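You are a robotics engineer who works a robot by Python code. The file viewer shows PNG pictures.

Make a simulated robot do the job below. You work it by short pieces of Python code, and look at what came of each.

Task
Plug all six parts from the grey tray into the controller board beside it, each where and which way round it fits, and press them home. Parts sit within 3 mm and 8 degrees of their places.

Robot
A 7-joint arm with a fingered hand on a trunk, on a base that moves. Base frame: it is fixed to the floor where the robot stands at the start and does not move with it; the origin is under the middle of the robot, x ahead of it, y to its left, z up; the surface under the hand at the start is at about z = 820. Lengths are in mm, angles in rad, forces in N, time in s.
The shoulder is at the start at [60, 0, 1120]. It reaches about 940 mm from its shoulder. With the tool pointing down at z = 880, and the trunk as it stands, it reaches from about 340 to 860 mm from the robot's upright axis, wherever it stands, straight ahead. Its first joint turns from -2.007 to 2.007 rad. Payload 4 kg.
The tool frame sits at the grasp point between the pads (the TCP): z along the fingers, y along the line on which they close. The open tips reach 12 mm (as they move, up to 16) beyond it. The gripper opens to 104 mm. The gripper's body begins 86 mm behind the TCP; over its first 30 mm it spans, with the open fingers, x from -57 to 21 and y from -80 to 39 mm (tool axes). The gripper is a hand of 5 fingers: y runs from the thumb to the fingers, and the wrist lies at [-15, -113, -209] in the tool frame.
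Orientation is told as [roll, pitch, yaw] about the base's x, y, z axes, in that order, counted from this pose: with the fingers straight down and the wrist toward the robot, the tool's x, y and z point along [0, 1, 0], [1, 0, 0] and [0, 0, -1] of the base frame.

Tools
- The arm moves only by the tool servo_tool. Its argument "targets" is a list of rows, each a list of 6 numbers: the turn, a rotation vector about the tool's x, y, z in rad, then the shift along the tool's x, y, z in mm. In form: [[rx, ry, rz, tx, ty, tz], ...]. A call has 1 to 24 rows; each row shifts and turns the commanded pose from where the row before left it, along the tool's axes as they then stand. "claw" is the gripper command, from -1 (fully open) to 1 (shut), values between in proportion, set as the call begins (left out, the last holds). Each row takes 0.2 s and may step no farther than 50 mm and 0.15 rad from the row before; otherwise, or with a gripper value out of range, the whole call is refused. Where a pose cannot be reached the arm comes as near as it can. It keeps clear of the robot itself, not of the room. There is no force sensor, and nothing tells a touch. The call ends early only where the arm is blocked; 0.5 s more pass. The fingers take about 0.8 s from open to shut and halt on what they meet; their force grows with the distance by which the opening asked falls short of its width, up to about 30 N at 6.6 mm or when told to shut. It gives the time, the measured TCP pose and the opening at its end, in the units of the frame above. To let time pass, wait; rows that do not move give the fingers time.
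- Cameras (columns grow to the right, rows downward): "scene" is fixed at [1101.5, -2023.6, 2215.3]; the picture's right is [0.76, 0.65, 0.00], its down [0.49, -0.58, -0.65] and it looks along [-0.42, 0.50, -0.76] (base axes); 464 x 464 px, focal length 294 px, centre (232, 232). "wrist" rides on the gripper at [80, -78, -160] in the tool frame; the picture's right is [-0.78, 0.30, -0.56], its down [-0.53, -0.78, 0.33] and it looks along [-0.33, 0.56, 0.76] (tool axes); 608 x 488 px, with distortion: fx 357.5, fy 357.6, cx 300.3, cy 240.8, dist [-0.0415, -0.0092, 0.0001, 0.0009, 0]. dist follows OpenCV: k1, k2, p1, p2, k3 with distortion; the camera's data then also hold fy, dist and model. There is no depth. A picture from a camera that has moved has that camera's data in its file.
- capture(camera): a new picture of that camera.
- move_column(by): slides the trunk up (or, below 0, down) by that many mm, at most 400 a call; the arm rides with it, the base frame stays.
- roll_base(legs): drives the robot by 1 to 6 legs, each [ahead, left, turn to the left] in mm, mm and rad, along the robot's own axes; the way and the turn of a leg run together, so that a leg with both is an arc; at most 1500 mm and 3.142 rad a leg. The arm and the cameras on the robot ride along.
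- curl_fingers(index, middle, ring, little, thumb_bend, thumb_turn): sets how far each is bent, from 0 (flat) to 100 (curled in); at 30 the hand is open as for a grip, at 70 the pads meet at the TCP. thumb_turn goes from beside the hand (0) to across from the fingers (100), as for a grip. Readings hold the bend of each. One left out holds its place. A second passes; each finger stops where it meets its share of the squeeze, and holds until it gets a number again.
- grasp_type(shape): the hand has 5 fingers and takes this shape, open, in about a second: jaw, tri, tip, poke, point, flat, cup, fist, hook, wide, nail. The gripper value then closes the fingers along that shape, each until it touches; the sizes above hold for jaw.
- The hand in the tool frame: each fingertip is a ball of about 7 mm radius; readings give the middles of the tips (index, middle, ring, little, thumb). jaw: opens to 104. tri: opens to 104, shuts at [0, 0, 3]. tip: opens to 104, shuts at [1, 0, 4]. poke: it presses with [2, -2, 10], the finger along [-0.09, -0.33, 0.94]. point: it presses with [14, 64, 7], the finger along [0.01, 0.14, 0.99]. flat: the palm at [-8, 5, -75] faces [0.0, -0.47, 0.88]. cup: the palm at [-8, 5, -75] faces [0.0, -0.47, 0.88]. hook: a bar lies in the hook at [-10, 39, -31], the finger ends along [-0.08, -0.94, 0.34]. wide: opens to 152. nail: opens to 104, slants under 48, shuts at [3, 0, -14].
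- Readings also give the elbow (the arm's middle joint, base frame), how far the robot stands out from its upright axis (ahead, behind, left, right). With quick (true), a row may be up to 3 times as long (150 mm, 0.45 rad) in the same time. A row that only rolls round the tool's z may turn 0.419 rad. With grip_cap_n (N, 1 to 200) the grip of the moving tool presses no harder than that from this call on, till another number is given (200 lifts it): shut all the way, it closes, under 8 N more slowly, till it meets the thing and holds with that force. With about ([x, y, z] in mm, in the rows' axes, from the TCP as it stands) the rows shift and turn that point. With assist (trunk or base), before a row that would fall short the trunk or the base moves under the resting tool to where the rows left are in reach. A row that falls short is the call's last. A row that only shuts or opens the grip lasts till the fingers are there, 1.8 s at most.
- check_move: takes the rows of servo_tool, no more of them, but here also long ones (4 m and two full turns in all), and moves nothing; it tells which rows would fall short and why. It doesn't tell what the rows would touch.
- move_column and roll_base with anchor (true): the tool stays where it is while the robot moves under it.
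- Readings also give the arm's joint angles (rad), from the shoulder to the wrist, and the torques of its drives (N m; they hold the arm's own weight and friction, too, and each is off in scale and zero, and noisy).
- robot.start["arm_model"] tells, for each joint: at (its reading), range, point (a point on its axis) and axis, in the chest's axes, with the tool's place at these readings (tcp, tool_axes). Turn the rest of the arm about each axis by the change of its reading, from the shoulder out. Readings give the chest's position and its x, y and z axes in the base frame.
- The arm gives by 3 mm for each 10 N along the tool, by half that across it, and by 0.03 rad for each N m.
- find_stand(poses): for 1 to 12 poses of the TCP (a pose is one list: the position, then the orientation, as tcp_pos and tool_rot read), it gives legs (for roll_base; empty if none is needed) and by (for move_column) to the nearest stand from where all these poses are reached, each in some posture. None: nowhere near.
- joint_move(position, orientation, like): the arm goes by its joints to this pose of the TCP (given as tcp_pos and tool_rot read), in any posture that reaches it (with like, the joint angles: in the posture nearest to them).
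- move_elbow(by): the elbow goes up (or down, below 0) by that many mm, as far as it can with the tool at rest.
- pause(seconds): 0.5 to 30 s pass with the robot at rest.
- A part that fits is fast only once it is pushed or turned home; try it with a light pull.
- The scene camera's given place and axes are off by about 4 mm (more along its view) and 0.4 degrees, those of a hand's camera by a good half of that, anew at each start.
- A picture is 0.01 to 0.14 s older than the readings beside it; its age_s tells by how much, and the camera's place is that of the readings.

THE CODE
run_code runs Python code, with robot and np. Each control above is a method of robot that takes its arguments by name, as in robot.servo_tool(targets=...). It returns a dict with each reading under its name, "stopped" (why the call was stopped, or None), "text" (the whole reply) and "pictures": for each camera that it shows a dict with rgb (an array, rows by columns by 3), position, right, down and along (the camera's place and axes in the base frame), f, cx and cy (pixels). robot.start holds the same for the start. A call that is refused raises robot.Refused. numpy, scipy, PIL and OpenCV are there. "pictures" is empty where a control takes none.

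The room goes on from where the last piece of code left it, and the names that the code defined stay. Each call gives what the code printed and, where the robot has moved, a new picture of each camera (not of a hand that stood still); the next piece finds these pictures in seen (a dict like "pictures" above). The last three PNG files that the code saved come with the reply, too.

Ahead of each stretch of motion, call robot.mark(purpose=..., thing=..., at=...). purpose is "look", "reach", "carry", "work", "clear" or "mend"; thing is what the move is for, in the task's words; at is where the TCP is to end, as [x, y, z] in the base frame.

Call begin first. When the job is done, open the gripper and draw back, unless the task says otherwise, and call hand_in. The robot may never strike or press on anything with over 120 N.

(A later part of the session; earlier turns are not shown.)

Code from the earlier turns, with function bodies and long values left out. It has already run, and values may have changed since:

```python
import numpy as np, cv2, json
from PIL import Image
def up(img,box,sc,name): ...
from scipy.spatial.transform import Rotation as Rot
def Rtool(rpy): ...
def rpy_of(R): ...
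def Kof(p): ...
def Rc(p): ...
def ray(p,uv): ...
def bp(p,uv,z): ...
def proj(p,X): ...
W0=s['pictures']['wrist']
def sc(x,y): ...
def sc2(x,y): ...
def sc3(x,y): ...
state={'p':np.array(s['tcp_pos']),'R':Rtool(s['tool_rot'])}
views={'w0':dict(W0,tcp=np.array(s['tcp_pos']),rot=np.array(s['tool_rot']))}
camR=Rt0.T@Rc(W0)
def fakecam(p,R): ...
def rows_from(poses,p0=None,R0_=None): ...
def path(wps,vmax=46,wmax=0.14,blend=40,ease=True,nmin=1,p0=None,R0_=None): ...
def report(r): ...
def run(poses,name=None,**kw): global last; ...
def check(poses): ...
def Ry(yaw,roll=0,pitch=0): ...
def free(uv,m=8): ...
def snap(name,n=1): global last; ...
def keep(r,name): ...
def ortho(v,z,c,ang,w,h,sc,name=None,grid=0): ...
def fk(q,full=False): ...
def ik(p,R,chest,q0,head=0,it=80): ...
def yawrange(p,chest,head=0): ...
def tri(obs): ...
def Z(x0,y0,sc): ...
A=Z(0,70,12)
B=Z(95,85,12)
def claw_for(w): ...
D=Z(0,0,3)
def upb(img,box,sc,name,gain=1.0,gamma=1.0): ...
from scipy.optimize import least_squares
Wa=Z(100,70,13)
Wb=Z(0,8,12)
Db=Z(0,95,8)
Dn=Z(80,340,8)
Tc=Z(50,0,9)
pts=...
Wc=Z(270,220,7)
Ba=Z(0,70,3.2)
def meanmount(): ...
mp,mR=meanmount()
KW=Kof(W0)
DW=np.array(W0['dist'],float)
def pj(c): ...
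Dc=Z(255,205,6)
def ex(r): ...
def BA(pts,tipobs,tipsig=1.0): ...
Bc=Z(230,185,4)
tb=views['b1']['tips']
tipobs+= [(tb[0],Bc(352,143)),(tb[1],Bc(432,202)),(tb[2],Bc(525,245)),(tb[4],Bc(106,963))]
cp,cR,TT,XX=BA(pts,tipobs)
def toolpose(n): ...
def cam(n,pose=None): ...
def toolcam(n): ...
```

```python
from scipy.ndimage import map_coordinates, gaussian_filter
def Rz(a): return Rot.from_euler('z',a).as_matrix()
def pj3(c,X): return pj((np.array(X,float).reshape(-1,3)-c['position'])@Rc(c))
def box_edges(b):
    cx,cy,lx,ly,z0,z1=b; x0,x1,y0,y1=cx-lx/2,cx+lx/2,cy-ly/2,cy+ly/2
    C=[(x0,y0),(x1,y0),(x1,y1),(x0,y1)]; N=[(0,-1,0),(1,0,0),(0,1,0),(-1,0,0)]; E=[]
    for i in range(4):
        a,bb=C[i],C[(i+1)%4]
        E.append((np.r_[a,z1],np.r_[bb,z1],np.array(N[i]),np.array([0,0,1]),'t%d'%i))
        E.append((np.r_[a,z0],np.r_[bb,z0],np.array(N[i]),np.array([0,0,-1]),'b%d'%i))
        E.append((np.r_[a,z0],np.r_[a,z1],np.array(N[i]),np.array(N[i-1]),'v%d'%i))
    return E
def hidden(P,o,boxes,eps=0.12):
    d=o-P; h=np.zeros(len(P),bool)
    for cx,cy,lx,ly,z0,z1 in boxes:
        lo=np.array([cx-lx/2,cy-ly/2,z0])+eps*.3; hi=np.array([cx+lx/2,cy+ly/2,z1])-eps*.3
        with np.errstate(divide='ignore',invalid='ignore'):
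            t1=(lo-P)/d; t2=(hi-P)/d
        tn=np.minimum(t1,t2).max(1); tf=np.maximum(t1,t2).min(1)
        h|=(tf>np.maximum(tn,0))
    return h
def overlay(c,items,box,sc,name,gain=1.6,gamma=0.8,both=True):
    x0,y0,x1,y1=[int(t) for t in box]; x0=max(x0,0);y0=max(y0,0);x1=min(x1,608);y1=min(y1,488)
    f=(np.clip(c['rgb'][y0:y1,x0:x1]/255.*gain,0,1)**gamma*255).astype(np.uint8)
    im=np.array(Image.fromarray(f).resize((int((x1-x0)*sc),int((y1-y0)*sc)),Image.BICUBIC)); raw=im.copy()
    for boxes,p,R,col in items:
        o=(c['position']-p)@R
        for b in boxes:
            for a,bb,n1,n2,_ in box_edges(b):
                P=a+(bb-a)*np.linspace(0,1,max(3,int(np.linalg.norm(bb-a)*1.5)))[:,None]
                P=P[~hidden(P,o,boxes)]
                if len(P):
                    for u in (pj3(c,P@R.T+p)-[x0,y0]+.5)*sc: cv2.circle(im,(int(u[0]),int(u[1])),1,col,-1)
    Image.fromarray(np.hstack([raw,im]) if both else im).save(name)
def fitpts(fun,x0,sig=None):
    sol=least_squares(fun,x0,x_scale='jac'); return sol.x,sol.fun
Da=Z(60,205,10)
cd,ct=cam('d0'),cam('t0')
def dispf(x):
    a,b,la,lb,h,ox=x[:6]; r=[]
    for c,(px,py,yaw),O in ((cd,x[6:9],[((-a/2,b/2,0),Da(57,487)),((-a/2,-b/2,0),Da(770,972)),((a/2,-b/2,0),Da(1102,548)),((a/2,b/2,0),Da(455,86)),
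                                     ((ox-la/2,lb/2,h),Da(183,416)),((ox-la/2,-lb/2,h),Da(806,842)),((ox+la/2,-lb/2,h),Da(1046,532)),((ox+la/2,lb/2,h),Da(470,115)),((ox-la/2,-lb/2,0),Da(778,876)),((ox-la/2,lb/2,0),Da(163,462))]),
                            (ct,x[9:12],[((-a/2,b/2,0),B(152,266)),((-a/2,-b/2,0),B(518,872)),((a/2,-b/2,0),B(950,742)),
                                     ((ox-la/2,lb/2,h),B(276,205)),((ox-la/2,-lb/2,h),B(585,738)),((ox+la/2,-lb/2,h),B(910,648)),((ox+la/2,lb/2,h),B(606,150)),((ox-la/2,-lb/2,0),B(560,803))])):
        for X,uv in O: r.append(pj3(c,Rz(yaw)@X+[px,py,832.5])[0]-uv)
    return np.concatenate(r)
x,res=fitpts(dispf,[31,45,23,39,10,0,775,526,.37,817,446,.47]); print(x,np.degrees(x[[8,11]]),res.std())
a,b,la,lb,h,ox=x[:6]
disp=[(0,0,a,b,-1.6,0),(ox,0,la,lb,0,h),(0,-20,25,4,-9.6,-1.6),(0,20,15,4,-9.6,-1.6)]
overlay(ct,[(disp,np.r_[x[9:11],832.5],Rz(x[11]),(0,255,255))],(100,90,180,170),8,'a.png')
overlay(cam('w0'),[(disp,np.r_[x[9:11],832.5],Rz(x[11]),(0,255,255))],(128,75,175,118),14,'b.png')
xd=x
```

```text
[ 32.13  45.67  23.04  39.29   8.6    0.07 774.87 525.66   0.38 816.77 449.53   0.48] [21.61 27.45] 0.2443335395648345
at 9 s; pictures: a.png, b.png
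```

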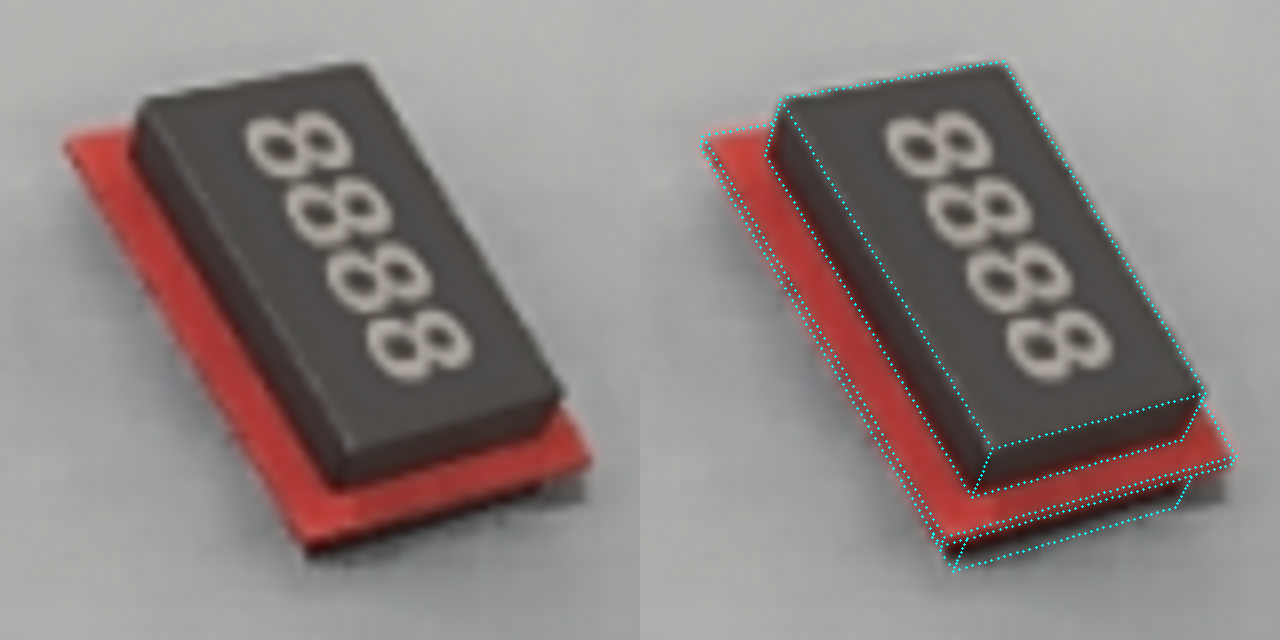

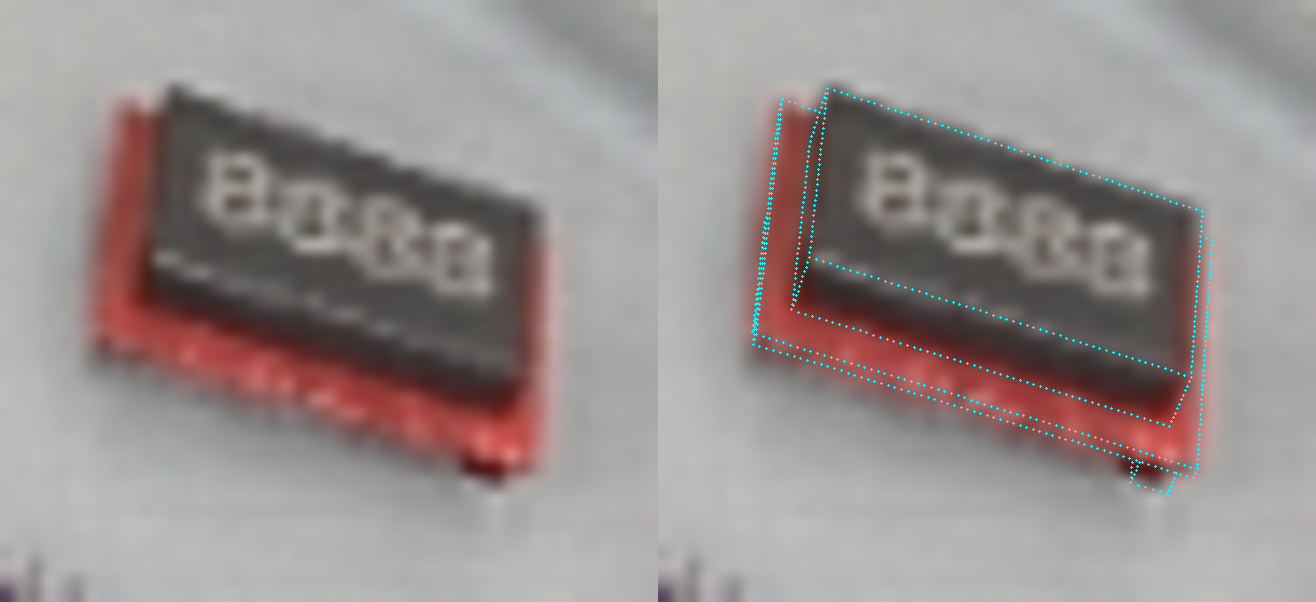

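```python
ZP=832.3
yaw=xd[8]; R=Ry(yaw); g=np.array([xd[6],xd[7],ZP+6.4+3.6])-R@np.array([0.6,-0.5,0])
print(g)
robot.mark(purpose="reach",thing="display module",at=g.tolist())
ps=path([(g+[0,0,32],R),(g+[0,0,10],R)],vmax=35,blend=14)+[(g+[0,0,4],R),(g,R)]
r=run(ps,'d1',claw=claw_for(33))
c=cam('d1'); print(toolpose('d1')[0])
overlay(c,[(disp,np.r_[xd[6:8],832.5],Rz(xd[8]),(0,255,255))],(230,245,350,375),5.5,'a.png')
```

```text
[775.56 525.28 842.3 ]
t 11.2 stopped None tcp [775.9, 524.7, 842.9] [0.0, 0.001, 0.377] w 31.5 err [ 0.34 -0.58  0.6 ] rerr [-0.37  0.93 -0.22]
  q [-0.283, 0.923, -0.059, 1.569, -0.087, 0.005, 0.168] tips [[9.5, 24.0, 4.7], [-10.0, 23.8, 4.1], [-24.9, -6.3, -54.9], [-37.1, -8.6, -60.6], [-0.5, -24.1, 2.9]]
noise 1.3125736
[775.7  524.92 843.29]
at 11 s; pictures: scene, wrist, a.png
```

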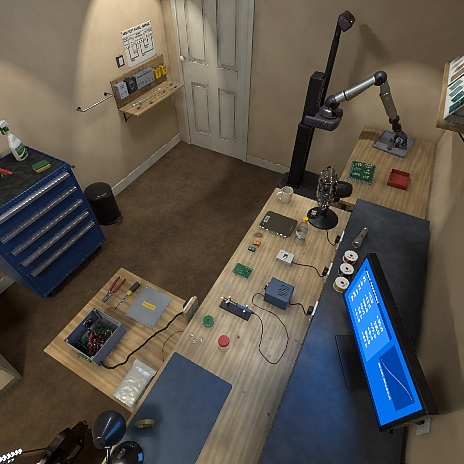

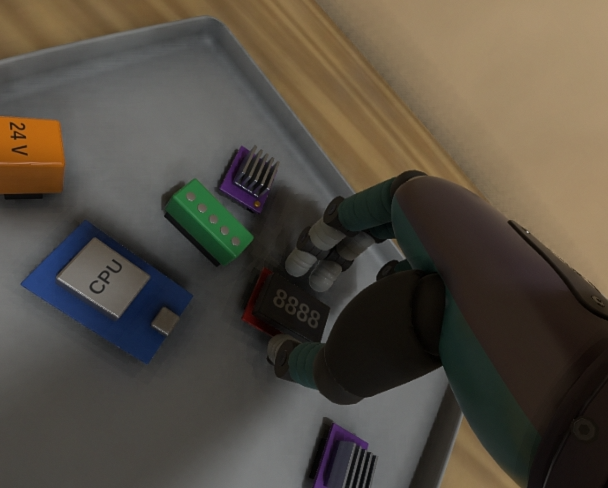

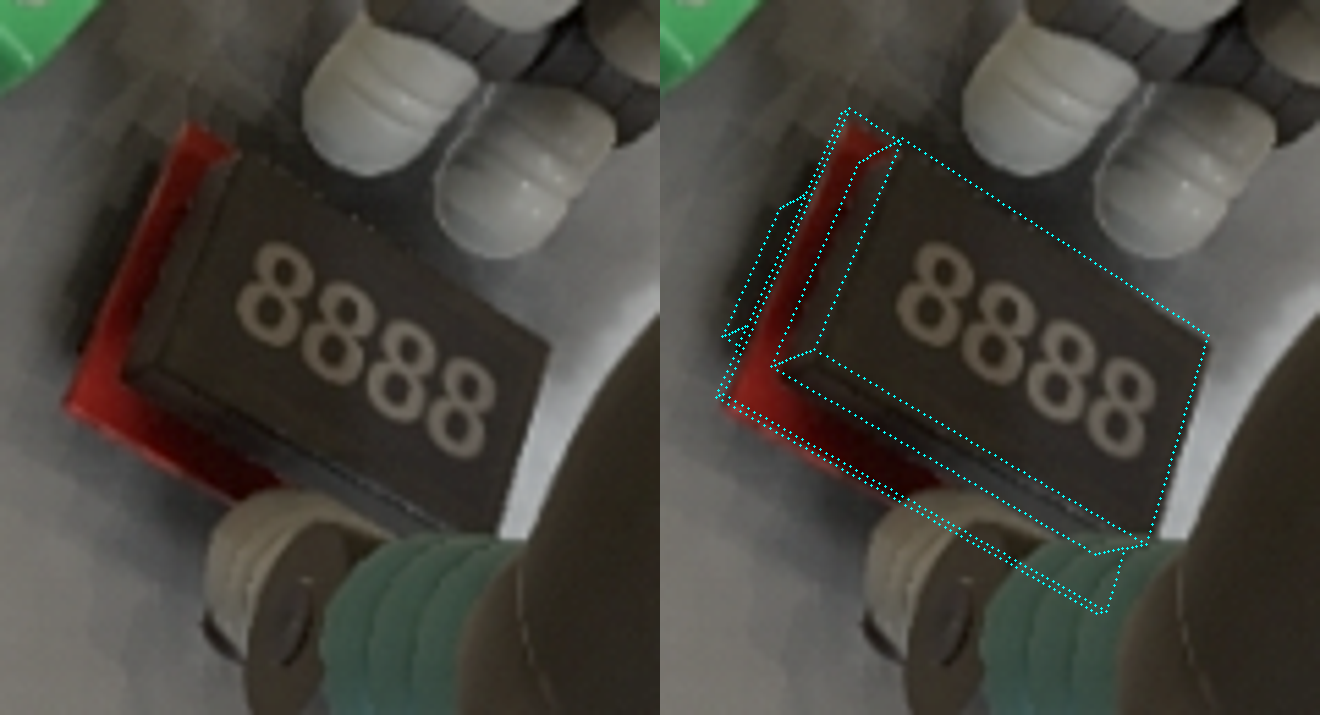

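```python
v,_=snap('d1',8)
upb(v['rgb'],(150,135,295,275),8,'a.png',1.7,0.9)
upb(v['rgb'],(0,105,205,375),4.5,'b.png',1.5,0.9)
upb(v['rgb'],(295,405,390,488),9,'c.png',1.8,0.9)
```

```text
noise 5.202013
at 11 s; pictures: a.png, b.png, c.png
```

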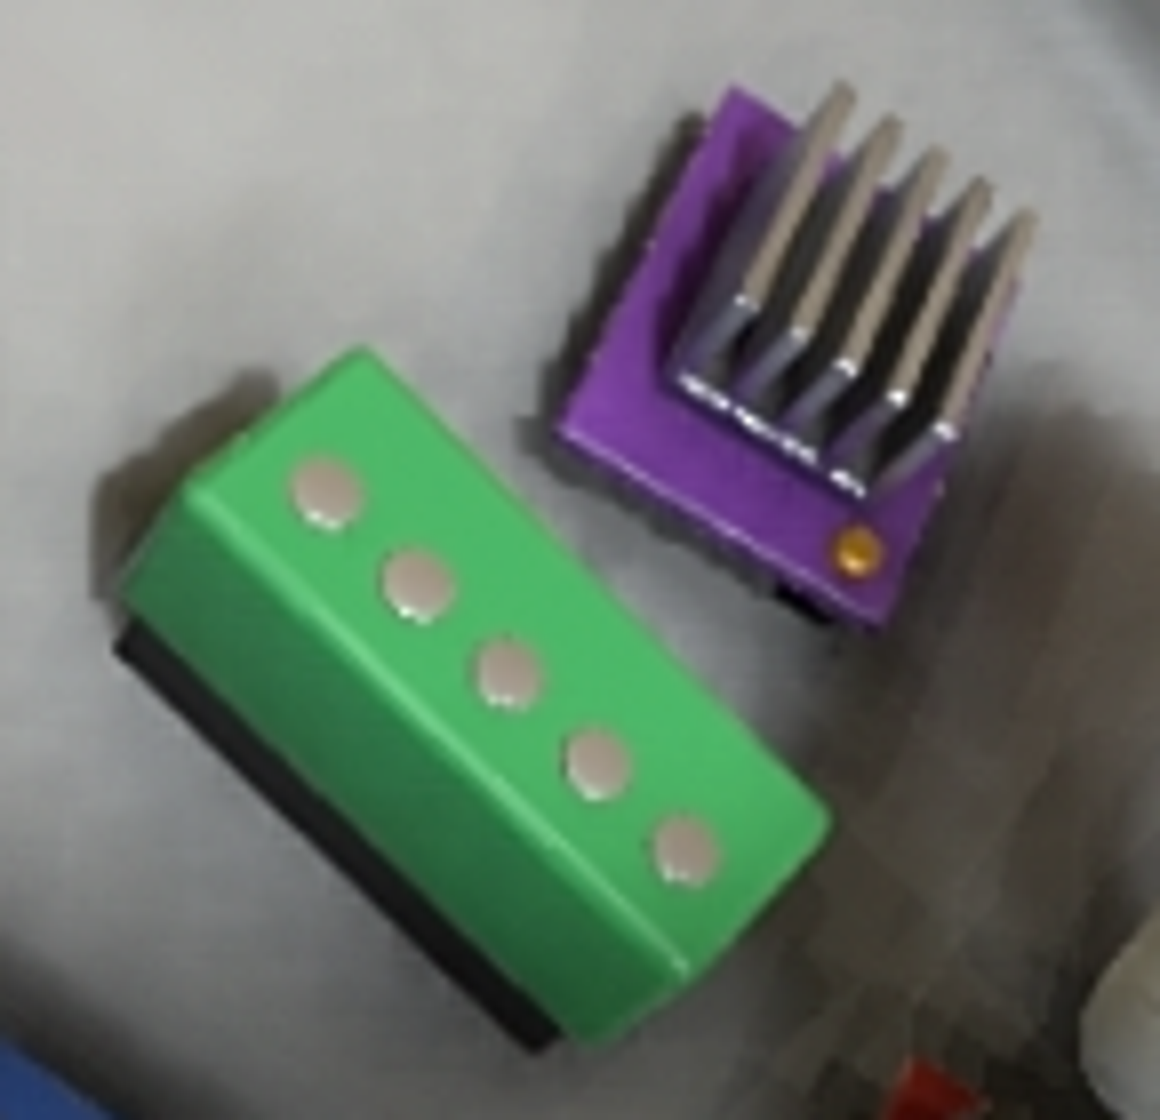

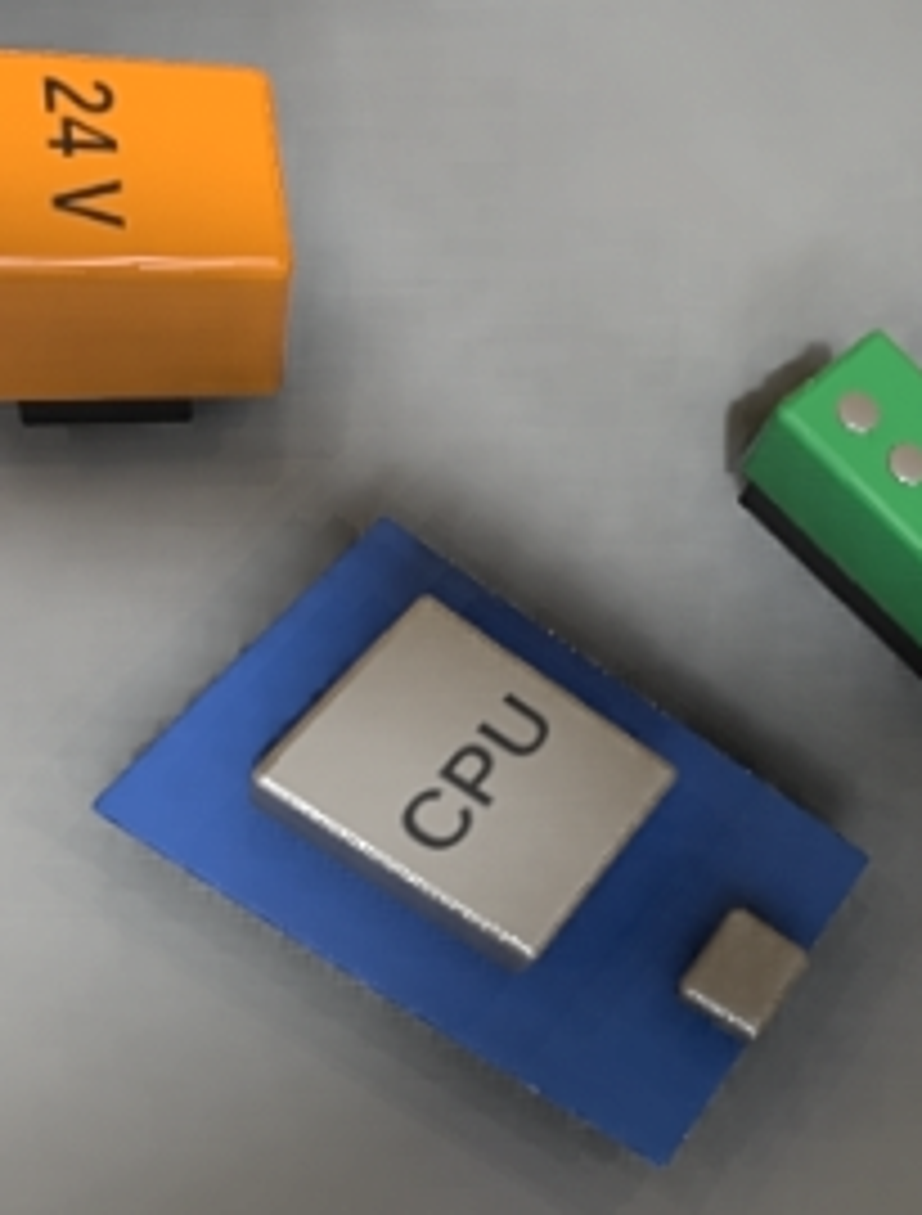

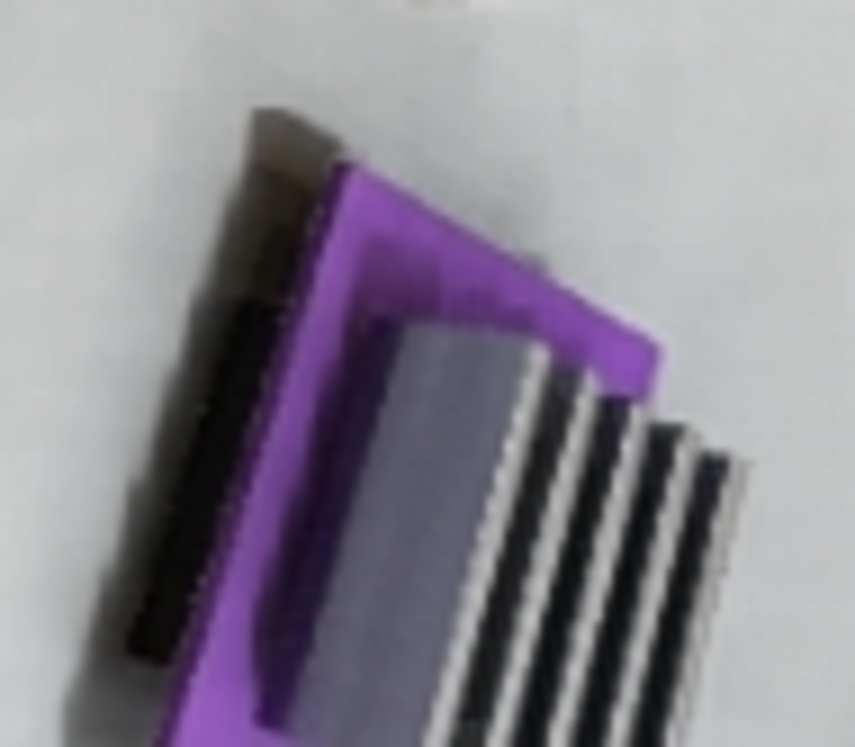

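```python
Ea=Z(150,135,8);Eb=Z(0,105,4.5);Ec=Z(295,405,9);Ed=Z(230,245,5.5)
for i,a_ in enumerate([(327,493),(417,584),(507,673),(597,763),(686,850)]): pts['g%d'%i].append(('d1',Ea(*a_)))
pts['gold2'].append(('d1',Ea(857,550))); pts['p2a'].append(('d1',Ea(883,626))); pts['p2d'].append(('d1',Ea(554,427)))
pts['p1c'].append(('d1',Ec(352,158))); pts['p1b'].append(('d1',Ec(664,346)))
pts['c1']=[('w0',Wb(527,762)),('d1',Eb(870,857)),('d0',D(54,677))]
pts['c2']=[('w0',Wb(385,995)),('d1',Eb(664,1168))]
pts['dA']=[('d0',Da(57,487)),('d1',Ed(65,405))]; pts['dB']=[('d0',Da(455,86)),('d1',Ed(190,120))]; pts['dC']=[('d0',Da(1046,532)),('d1',Ed(553,343))]
td=views['d1']['tips']
tipobs+=[(td[0],Ed(368,112)),(td[1],Ed(497,196))]
cp,cR,TT,XX=BA(pts,tipobs)
for k in XX: print(k,XX[k])
print(TT['d1'][0])
ims=[robot.capture(camera='wrist')['pictures']['wrist']['rgb'].astype(float) for i in range(5)]
print([im.mean().round(1) for im in ims],[np.std(ims[0]/ims[0].mean()-im/im.mean()).round(3) for im in ims])
```

```text
cost 34.19420616263842 mount d [1.22 0.22 5.41] [-0.28 -2.12 -4.82] sd [0.73 0.67 1.16 2.19 2.26 1.75]
b1 [-0.27 -0.34  0.11] [-0.23 -0.8   2.23]
d0 [-0.05 -0.04 -0.22] [-0.96 -0.4  -0.57]
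d1 [-0.01  0.54  0.22] [-1.56  0.72  1.99]
t0 [-0.17  0.14  0.16] [ 1.02  0.31 -0.19]
w0 [ 0.09 -0.89  0.07] [ 0.67  0.32 -0.24]
tips res [-0.62 -1.25 -0.41  1.   -0.72  2.87 -0.36  0.81  0.08 -0.76  0.69  1.96  2.19 -1.22 -1.41 -1.94  1.72  0.15]
gold1 [729.4  434.92 834.19]
p1a [727.77 429.64 832.82]
p1b [761.63 440.28 833.05]
p1c [753.61 466.02 833.08]
p1d [719.75 455.62 833.51]
gold2 [802.18 582.75 834.28]
p2a [800.73 577.19 832.8 ]
p2b [832.84 592.59 833.62]
p2d [789.76 601.97 831.9 ]
g0 [763.2  602.81 847.31]
g1 [764.32 595.49 847.03]
g2 [765.32 588.1  847.11]
g3 [766.35 580.61 847.17]
g4 [767.42 573.16 847.19]
cap [612.21  65.68 843.48]
s1 [741.66 120.72 840.51]
s2 [600.02  78.91 840.3 ]
c1 [739.55 565.15 832.26]
c2 [704.96 554.97 832.32]
dA [751.25 540.84 832.38]
dB [780.98 552.63 832.42]
dC [792.32 511.52 841.84]
[775.89 525.24 843.12]
[np.float64(68.9), np.float64(68.1), np.float64(68.3), np.float64(71.1), np.float64(70.3)] [np.float64(0.0), np.float64(0.016), np.float64(0.016), np.float64(0.016), np.float64(0.016)]
at 11 s; pictures: none, as the robot has not moved
```

```python
R=state['R']; g=state['p']+[0,0,-1.2]
r=run([(g,R),(g,R),(g,R),(g,R)],'d2',claw=1.0)
print(r['bend'])
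c=cam('d2'); print(toolpose('d2')[0])
overlay(c,[(disp,np.r_[xd[6:8],832.5],Rz(xd[8]),(0,255,255))],(230,245,350,375),5.5,'a.png')
cb=cam('b1')
ortho(cb,846,np.array([701,-13.]),0.284,240,176,5.5,'b.png');
```

```text
t 12.5 stopped None tcp [776.0, 525.1, 842.7] [0.0, 0.0, 0.377] w 21.0 err [ 0.44 -0.18  1.6 ] rerr [ 0.    0.   -0.22]
  q [-0.284, 0.925, -0.061, 1.567, -0.087, 0.003, 0.168] tips [[9.9, 17.8, 3.8], [-8.1, 17.1, 3.9], [-25.7, -5.8, -59.3], [-35.9, -8.1, -65.0], [0.1, -18.6, 3.0]]
noise 4.123897
[63.0, 62.0, 98.0, 99.0, 62.0, 100.0]
[775.79 525.33 843.09]
at 13 s; pictures: scene, wrist, a.png, b.png
```

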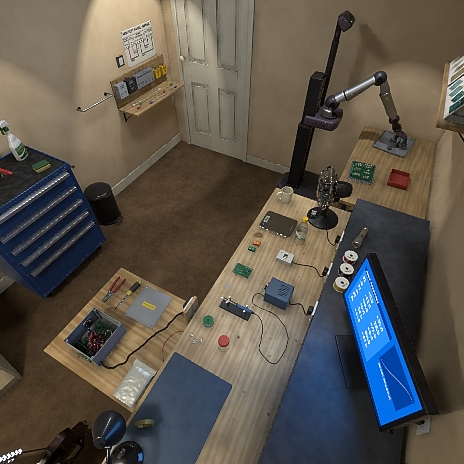

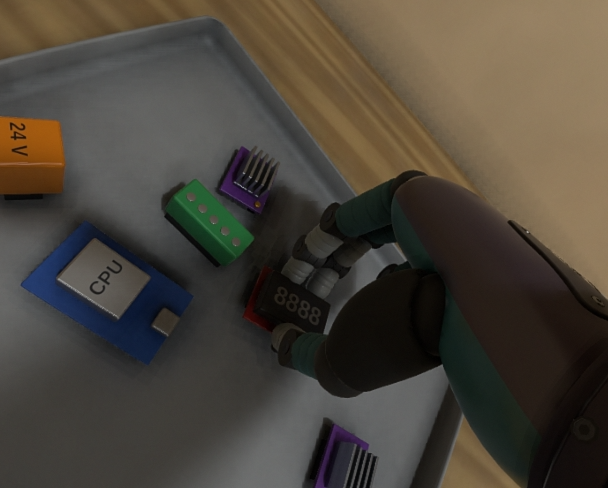

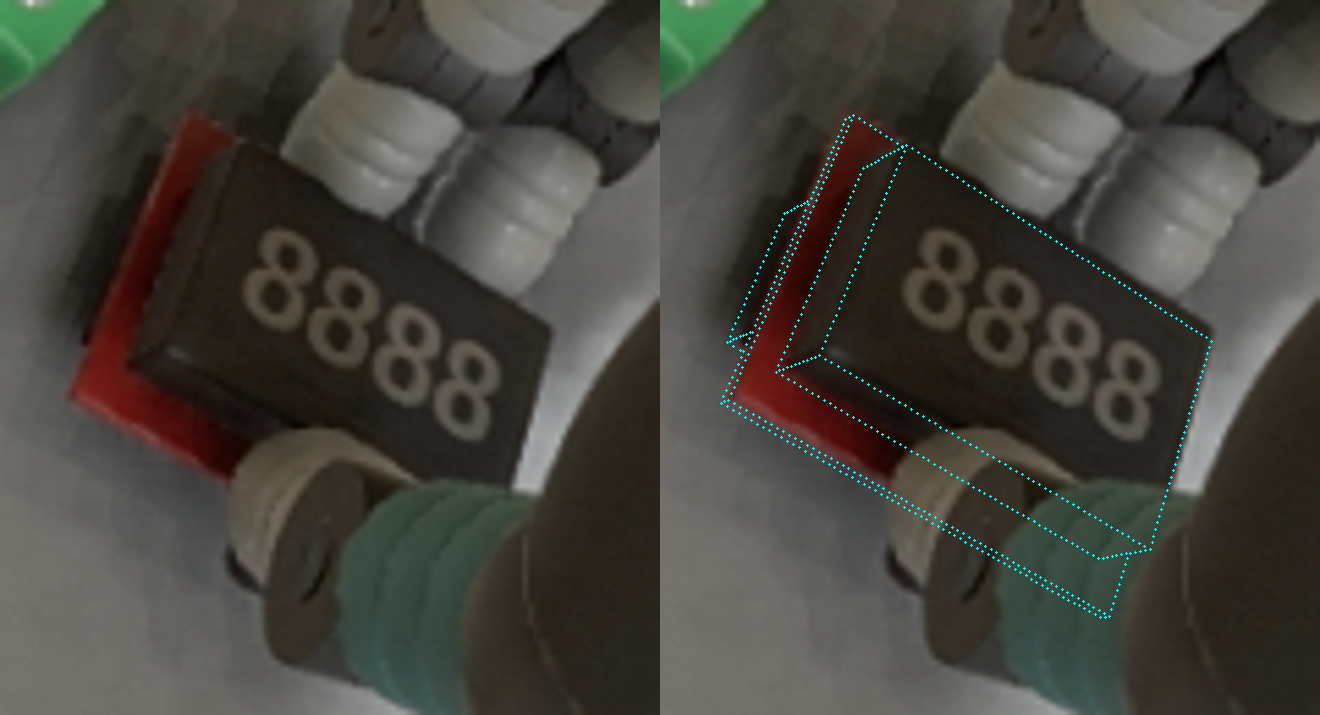

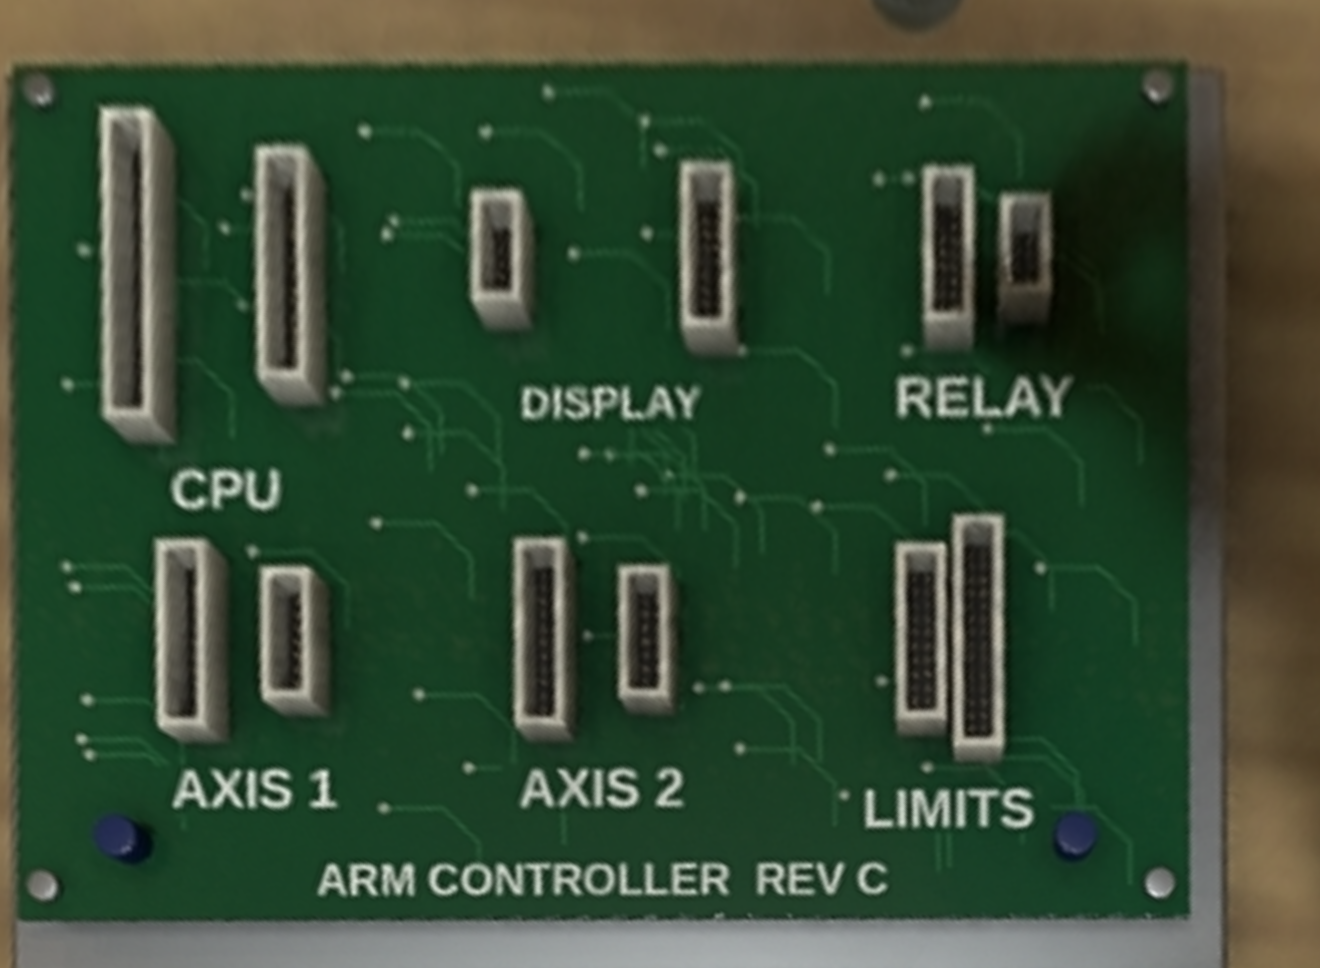

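```python
BA_=0.286
tgt=np.array([740.3,9.4,879.]); Rb=Ry(BA_)
robot.mark(purpose="carry",thing="display module",at=[740.3,9.4,858])
p0=state['p'].copy()
ps=[(p0+[0,0,6],state['R'])]
ps+=path([(p0+[0,-5,58],state['R']),(tgt+[3,45,25],Rb),(tgt,Rb)],p0=ps[0][0],R0_=state['R'],blend=35)
r=run(ps,'d3')
upb(views['d3']['rgb'],(200,230,370,400),6,'a.png',1.6,0.85)
```

```text
t 16.9 stopped None tcp [740.5, 8.0, 880.7] [0.0, 0.004, 0.287] w 15.9 err [ 0.2 -1.4  1.7] rerr [-1.13  3.84  1.  ]
  q [1.389, 1.084, 0.871, 1.529, -0.452, 0.419, -0.719] tips [[9.5, 16.5, 4.1], [-11.2, 18.4, 4.2], [-24.7, -4.3, -66.1], [-37.2, -5.4, -70.9], [0.1, -16.1, 2.6]]
noise 1.613754
at 17 s; pictures: scene, wrist, a.png
```

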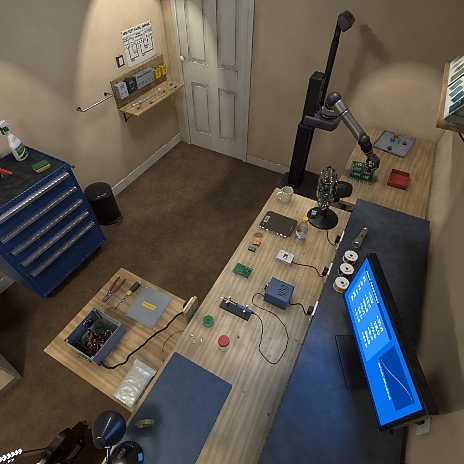

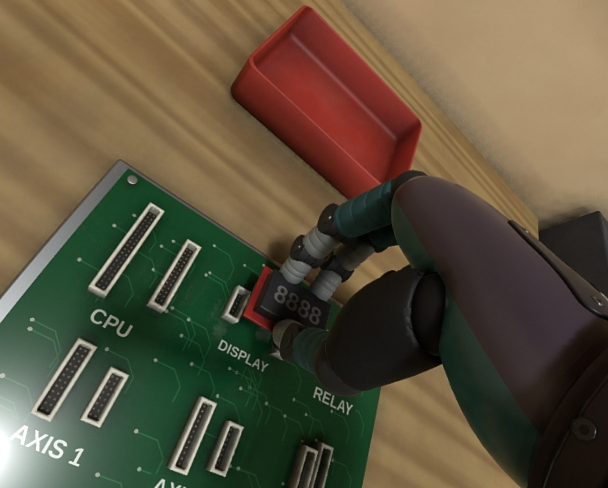

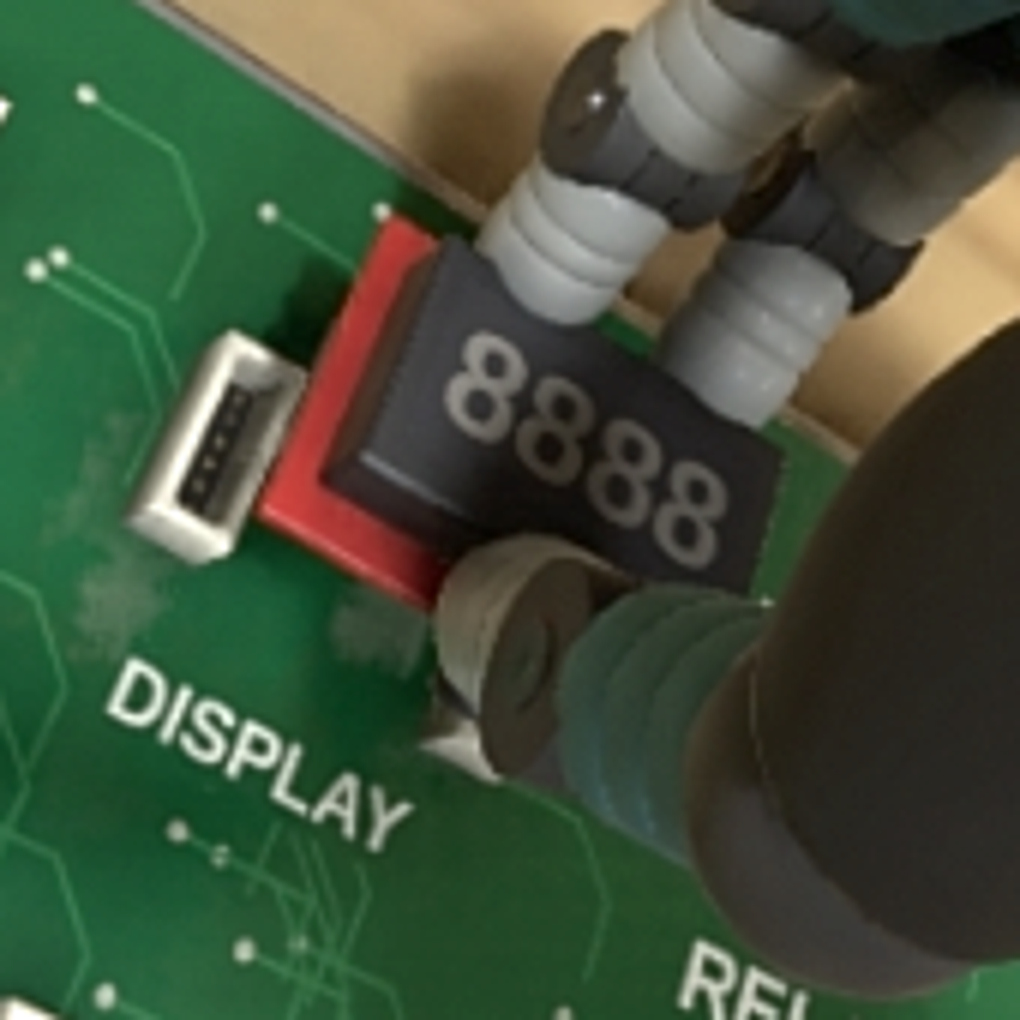

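```python
v,_=snap('d3',8)
vias_o=[(364,131),(486,131),(549,92),(645,121),(660,151),(925,102),(879,179),(394,221),(387,234),(574,253),(647,233),(225,228),(84,250),(67,384),(346,377),(404,383),(408,433),(584,454),(472,490),(641,490),(740,496),(817,507),(830,449),(891,475),(1041,568),(376,523),(582,537),(253,551),(67,567),(75,587),(87,700),(82,739),(89,754),(419,694),(468,768),(384,807),(699,687),(725,686),(740,748),(881,681),(927,767),(988,428),(907,351)]
def from_ortho(uv,c,ang,w,h,sc,z):
    a=np.array([np.cos(ang),np.sin(ang),0]); b=np.array([np.sin(ang),-np.cos(ang),0]); uv=np.array(uv,float).reshape(-1,2)
    return np.r_[c[:2],z]+((uv[:,0]-w*sc/2)/sc)[:,None]*b+((h*sc/2-uv[:,1])/sc)[:,None]*a
cb=cam('b1')
uvb=pj3(cb,from_ortho(vias_o,np.array([701,-13.]),0.284,240,176,5.5,846))
def blob(img,uv,search=0,rad=2.6):
    g=img[...,0].astype(float); x,y=uv
    if not(8<x<600 and 8<y<480): return None
    x0,y0=int(round(x))-7,int(round(y))-7; w=g[y0:y0+15,x0:x0+15]
    jj,ii=np.meshgrid(np.arange(15)+x0,np.arange(15)+y0)
    if search:
        dg=gaussian_filter(w,1.0)-gaussian_filter(w,3); dg[(jj-x)**2+(ii-y)**2>search**2]=-1e9
        k=np.unravel_index(dg.argmax(),dg.shape); return blob(img,(jj[k],ii[k]),0,rad)
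    bg=np.median(w)
    for _ in range(6):
        d2=(jj-x)**2+(ii-y)**2; pk=w[d2<4].max()
        if pk-bg<18: return None
        ww=np.clip(w-bg-0.3*(pk-bg),0,None)*np.clip(rad+.5-np.sqrt(d2),0,1)
        x,y=(ww*jj).sum()/ww.sum(),(ww*ii).sum()/ww.sum()
    ring=w[(d2>12)&(d2<22)]
    if (ring>bg+.5*(pk-bg)).mean()>.25: return None
    return np.array([x,y])
viab=[blob(cb['rgb'],u,2) for u in uvb]
Xv=bp(cb,[u if u is not None else uvb[i] for i,u in enumerate(viab)],838.7)
c3=cam('d3'); uv3=pj3(c3,Xv)
via3=[blob(c3['rgb'],u,4) for u in uv3]
for i in range(len(Xv)):
    if viab[i] is not None and via3[i] is not None: print(i,uv3[i],via3[i]-uv3[i])
```

```text
noise 3.5766296
0 [214.18 244.96] [-0.29  0.34]
1 [244.44 264.38] [-0.24  0.5 ]
4 [283.23 294.49] [ 2.   -3.11]
6 [327.55 330.41] [-0.25 -0.45]
7 [206.8  273.69] [-1.13  0.85]
8 [206.66 273.78] [-0.99  0.77]
10 [271.94 313.51] [-5.68 -4.37]
11 [160.78 244.92] [0.21 0.9 ]
12 [113.31 224.6 ] [0.51 0.54]
13 [ 78.35 258.92] [0.55 0.3 ]
14 [172.1  307.62] [-0.07 -0.  ]
15 [188.32 319.16] [-0.14  0.02]
16 [181.17 335.27] [-0.14 -0.18]
17 [229.65 368.24] [-0.44 -0.12]
18 [191.59 363.86] [-0.38 -0.22]
19 [240.68 388.29] [-0.5  -0.22]
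20 [266.45 403.34] [-0.45 -0.24]
21 [285.08 415.83] [-0.59 -0.31]
22 [294.07 399.18] [-0.62 -0.15]
23 [306.2  414.26] [-0.56 -0.12]
24 [332.8  460.23] [-3.27 -0.74]
25 [155.17 360.15] [-0.02 -0.35]
26 [217.39 395.96] [-0.26 -0.42]
27 [106.26 349.31] [ 0.16 -0.49]
28 [ 31.1  319.69] [ 0.68 -0.53]
29 [ 28.76 328.87] [ 0.76 -0.4 ]
33 [136.04 431.72] [-0.27 -1.02]
34 [139.01 469.87] [-0.3  -1.17]
35 [ 97.14 475.65] [-0.03 -1.24]
36 [230.19 466.44] [-2.43 -1.33]
37 [238.41 468.83] [-0.48 -0.75]
41 [332.58 405.09] [-1.27 -0.71]
at 17 s; pictures: none, as the robot has not moved
```

```python
def samples(boxes,o,use=None,sil=True,step=1.0,trim=1.0,occl=None):
    """visible edge samples: (box, edge, t)"""
    out=[]
    for bi,b in enumerate(boxes):
        for ei,(a,bb,n1,n2,nm) in enumerate(box_edges(b)):
            L=np.linalg.norm(bb-a)
            if L<2*trim+.5: continue
            f1,f2=n1@(o-a)>0,n2@(o-a)>0
            if use is not None:
                if not use(bi,nm,f1!=f2): continue
            elif f1==f2: continue
            if not(f1 or f2): continue
            t=np.linspace(trim/L,1-trim/L,max(2,int(L/step))); P=a+(bb-a)*t[:,None]
            t=t[~hidden(P,o,boxes if occl is None else occl)]
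            if len(t): out.append((bi,ei,t))
    return out
def spts(boxes,sm):
    E=[box_edges(b) for b in boxes]; P=[];T=[]
    for bi,ei,t in sm:
        a,bb=E[bi][ei][:2]; P.append(a+(bb-a)*t[:,None]); T.append(np.tile((bb-a)/np.linalg.norm(bb-a),(len(t),1)))
    return np.vstack(P),np.vstack(T)
def edge_search(img,uv,n,rng,minG=4,chan=None):
    d=np.arange(-rng-1,rng+1.01,.25); tt=np.c_[n[:,1],-n[:,0]]
    prof=0
    for k in(-.7,0,.7):
        Q=uv[:,None,:]+d[None,:,None]*n[:,None,:]+k*tt[:,None,:]
        prof=prof+np.stack([map_coordinates(img[...,c],[Q[...,1],Q[...,0]],order=1,mode='nearest') for c in (range(3) if chan is None else chan)],-1)/3
    G=np.linalg.norm(prof[:,4:]-prof[:,:-4],axis=-1); dd=d[2:-2]
    G2=G*np.exp(-.5*(dd/(rng*1.2))**2); k=G2[:,2:-2].argmax(1)+2; i=np.arange(len(uv))
    w=np.stack([G[i,np.clip(k+j,0,len(dd)-1)] for j in range(-3,4)],1); pk=w.max(1)
    ww=np.clip(w-.5*pk[:,None],0,None); off=(ww*np.arange(-3,4)).sum(1)/(ww.sum(1)+1e-9)*.25
    ok=(pk>minG)&(k>2)&(k<len(dd)-3)
    return dd[k]+off,ok
def match(c,boxes,p,R,rng,msk=None,use=None,chan=None,minG=4,step=1.0,trim=1.0):
    o=(c['position']-p)@R; sm=samples(boxes,o,use,step=step,trim=trim); P,T=spts(boxes,sm)
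    uv=pj3(c,P@R.T+p); t=pj3(c,(P+T*.1)@R.T+p)-uv; t/=np.linalg.norm(t,axis=1,keepdims=True); n=np.c_[-t[:,1],t[:,0]]
    off,ok=edge_search(c['rgb'].astype(float),uv,n,rng,minG,chan)
    ok&=(uv[:,0]>3)&(uv[:,0]<604)&(uv[:,1]>3)&(uv[:,1]<484)
    if msk is not None: ok&=msk[np.clip(uv[:,1].round().astype(int),0,487),np.clip(uv[:,0].round().astype(int),0,607)]==0
    return dict(sm=sm,ok=ok,n=n[ok],q=(uv+n*off[:,None])[ok])
def eres(m,c,boxes,p,R):
    P,_=spts(boxes,m['sm']); return ((pj3(c,P[m['ok']]@R.T+p)-m['q'])*m['n']).sum(1)
def polymask(*polys):
    m=np.zeros((488,608),np.uint8)
    for P in polys: cv2.fillPoly(m,[np.array(P,np.int32)],1)
    return m
# board frame: x = text up, y = left, z=0 at PCB top
Bp=np.array([701,-13.,838.7]); BR=Rz(0.284)
so={'cpuL':(126,261,312),'cpuS':(281,261,234),'dispS':(497,244,116),'dispL':(706,245,170),'relL':(948,245,160),'relS':(1025,245,106),
    'a1L':(181,633,192),'a1S':(285,633,137),'a2L':(539,632,192),'a2S':(643,632,137),'limS':(920,632,180),'limL':(978,632,236)}
SN=list(so); 
s0=np.array([[(484-y)/5.5,(660-x)/5.5,L/5.5] for x,y,L in so.values()])
def sock_boxes(sp,w,h): return [(x,y,L,w,0,h) for x,y,L in sp]
bviews={'b1':dict(vias={i:u for i,u in enumerate(viab) if u is not None and i not in(7,8)},mask=None),
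        'd3':dict(vias={i:via3[i] for i in(0,1,11,12,13,14,15,16,17,18,19,20,21,22,23,25,26,27,28,29,33,34,35,37) if via3[i] is not None},
                  mask=polymask([(243,312),(250,290),(264,262),(290,240),(400,160),(608,270),(608,488),(500,488),(440,380),(340,400),(268,365)]))}
BM=dict(sp=s0.copy(),w=9.3,h=7.3,V=((Xv-Bp)@BR)[:,:2],p=Bp.copy(),yaw=0.284,pose={})
def fit_board(iters=(2.0,1.2,1.0)):
    names=list(bviews); nv=len(BM['V'])
    base={n:toolpose(n) for n in names}
    x=np.r_[BM['sp'].ravel(),BM['w'],BM['h'],BM['p'][2],BM['V'].ravel(),np.concatenate([BM['pose'].get(n,np.zeros(6)) for n in names])]
    V0=BM['V'].copy(); sp0=BM['sp'].copy(); RB=Rz(BM['yaw'])
    x=np.r_[x,0.]
    def un(x):
        o=39+2*nv
        return x[:36].reshape(12,3),x[36],x[37],np.r_[BM['p'][:2],x[38]],x[39:o].reshape(-1,2),{n:x[o+6*i:o+6*i+6] for i,n in enumerate(names)},Rz(BM['yaw']+x[-1])
    def cams(D): return {n:cam(n,(base[n][0]+D[n][:3],ex(D[n][3:])@base[n][1])) for n in names}
    for rng in iters:
        sp,w,h,p,V,D,RB=un(x); C=cams(D)
        M={n:match(C[n],sock_boxes(sp,w,h),p,RB,rng,bviews[n]['mask'],chan=[0,2],minG=20,step=1.5) for n in names}
        def f(x):
            sp,w,h,p,V,D,RB=un(x); C=cams(D); r=[(V-V0).ravel()/5,(sp-sp0).ravel()/3]
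            r.append((sp[0::2,0]-sp[1::2,0])/0.1)
            for n in names:
                r.append(np.r_[D[n][:3]/.5,D[n][3:]/.002])
                ii=list(bviews[n]['vias']); r.append((pj3(C[n],np.c_[V[ii],np.zeros(len(ii))]@RB.T+p)-np.array([bviews[n]['vias'][i] for i in ii])).ravel()/.15)
                r.append(eres(M[n],C[n],sock_boxes(sp,w,h),p,RB)/.5)
            return np.concatenate(r)
        sol=least_squares(f,x,loss='soft_l1',x_scale='jac',max_nfev=8); x=sol.x
    sp,w,h,p,V,D,RB=un(x); C=cams(D)
    BM.update(sp=sp,w=w,h=h,p=p,V=V,yaw=BM['yaw']+x[-1],pose=D,cams=C)
    for n in names:
        ii=list(bviews[n]['vias'])
        print(n,D[n][:3],D[n][3:]*1000,'edge rms',eres(M[n],C[n],sock_boxes(sp,w,h),p,RB).std().round(2),'via rms',(pj3(C[n],np.c_[V[ii],np.zeros(len(ii))]@RB.T+p)-np.array([bviews[n]['vias'][i] for i in ii])).std().round(2))
    print('w,h',w,h,'p',p,'yaw',BM['yaw'])
    for i in range(0,12,2): print(SN[i],sp[i],SN[i+1],sp[i+1],'spacing',(sp[i,1]-sp[i+1,1]).round(2))
fit_board()
it=[(sock_boxes(BM['sp'],BM['w'],BM['h']),BM['p'],Rz(BM['yaw']),(255,0,255))]
overlay(BM['cams']['d3'],it,(80,195,260,335),7,'a.png',1.2,1,both=False)
overlay(BM['cams']['b1'],it,(130,140,310,325),6.5,'b.png',1.2,1,both=False)
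```

```text
b1 [ 0.11 -0.16 -0.41] [-0.13  3.   -0.8 ] edge rms 0.22 via rms 0.07
d3 [-0.18  0.2   0.41] [0.2  1.32 0.4 ] edge rms 0.35 via rms 0.03
w,h 8.745273861849975 7.803044248853045 p [701.   -13.   837.98] yaw 0.28641788955599806
cpuL [40.44 96.77 55.8 ] cpuS [40.44 68.57 41.81] spacing 28.2
dispS [43.47 29.49 19.81] dispL [43.5  -8.22 29.46] spacing 37.7
relL [ 43.32 -52.67  27.91] relS [ 43.32 -66.75  17.98] spacing 14.08
a1L [-26.7   87.23  33.85] a1S [-26.75  68.07  23.94] spacing 19.16
a2L [-26.82  21.99  33.98] a2S [-26.84   3.12  23.94] spacing 18.87
limS [-26.75 -47.41  31.86] limL [-26.73 -57.93  41.79] spacing 10.52
at 17 s; pictures: a.png, b.png
```

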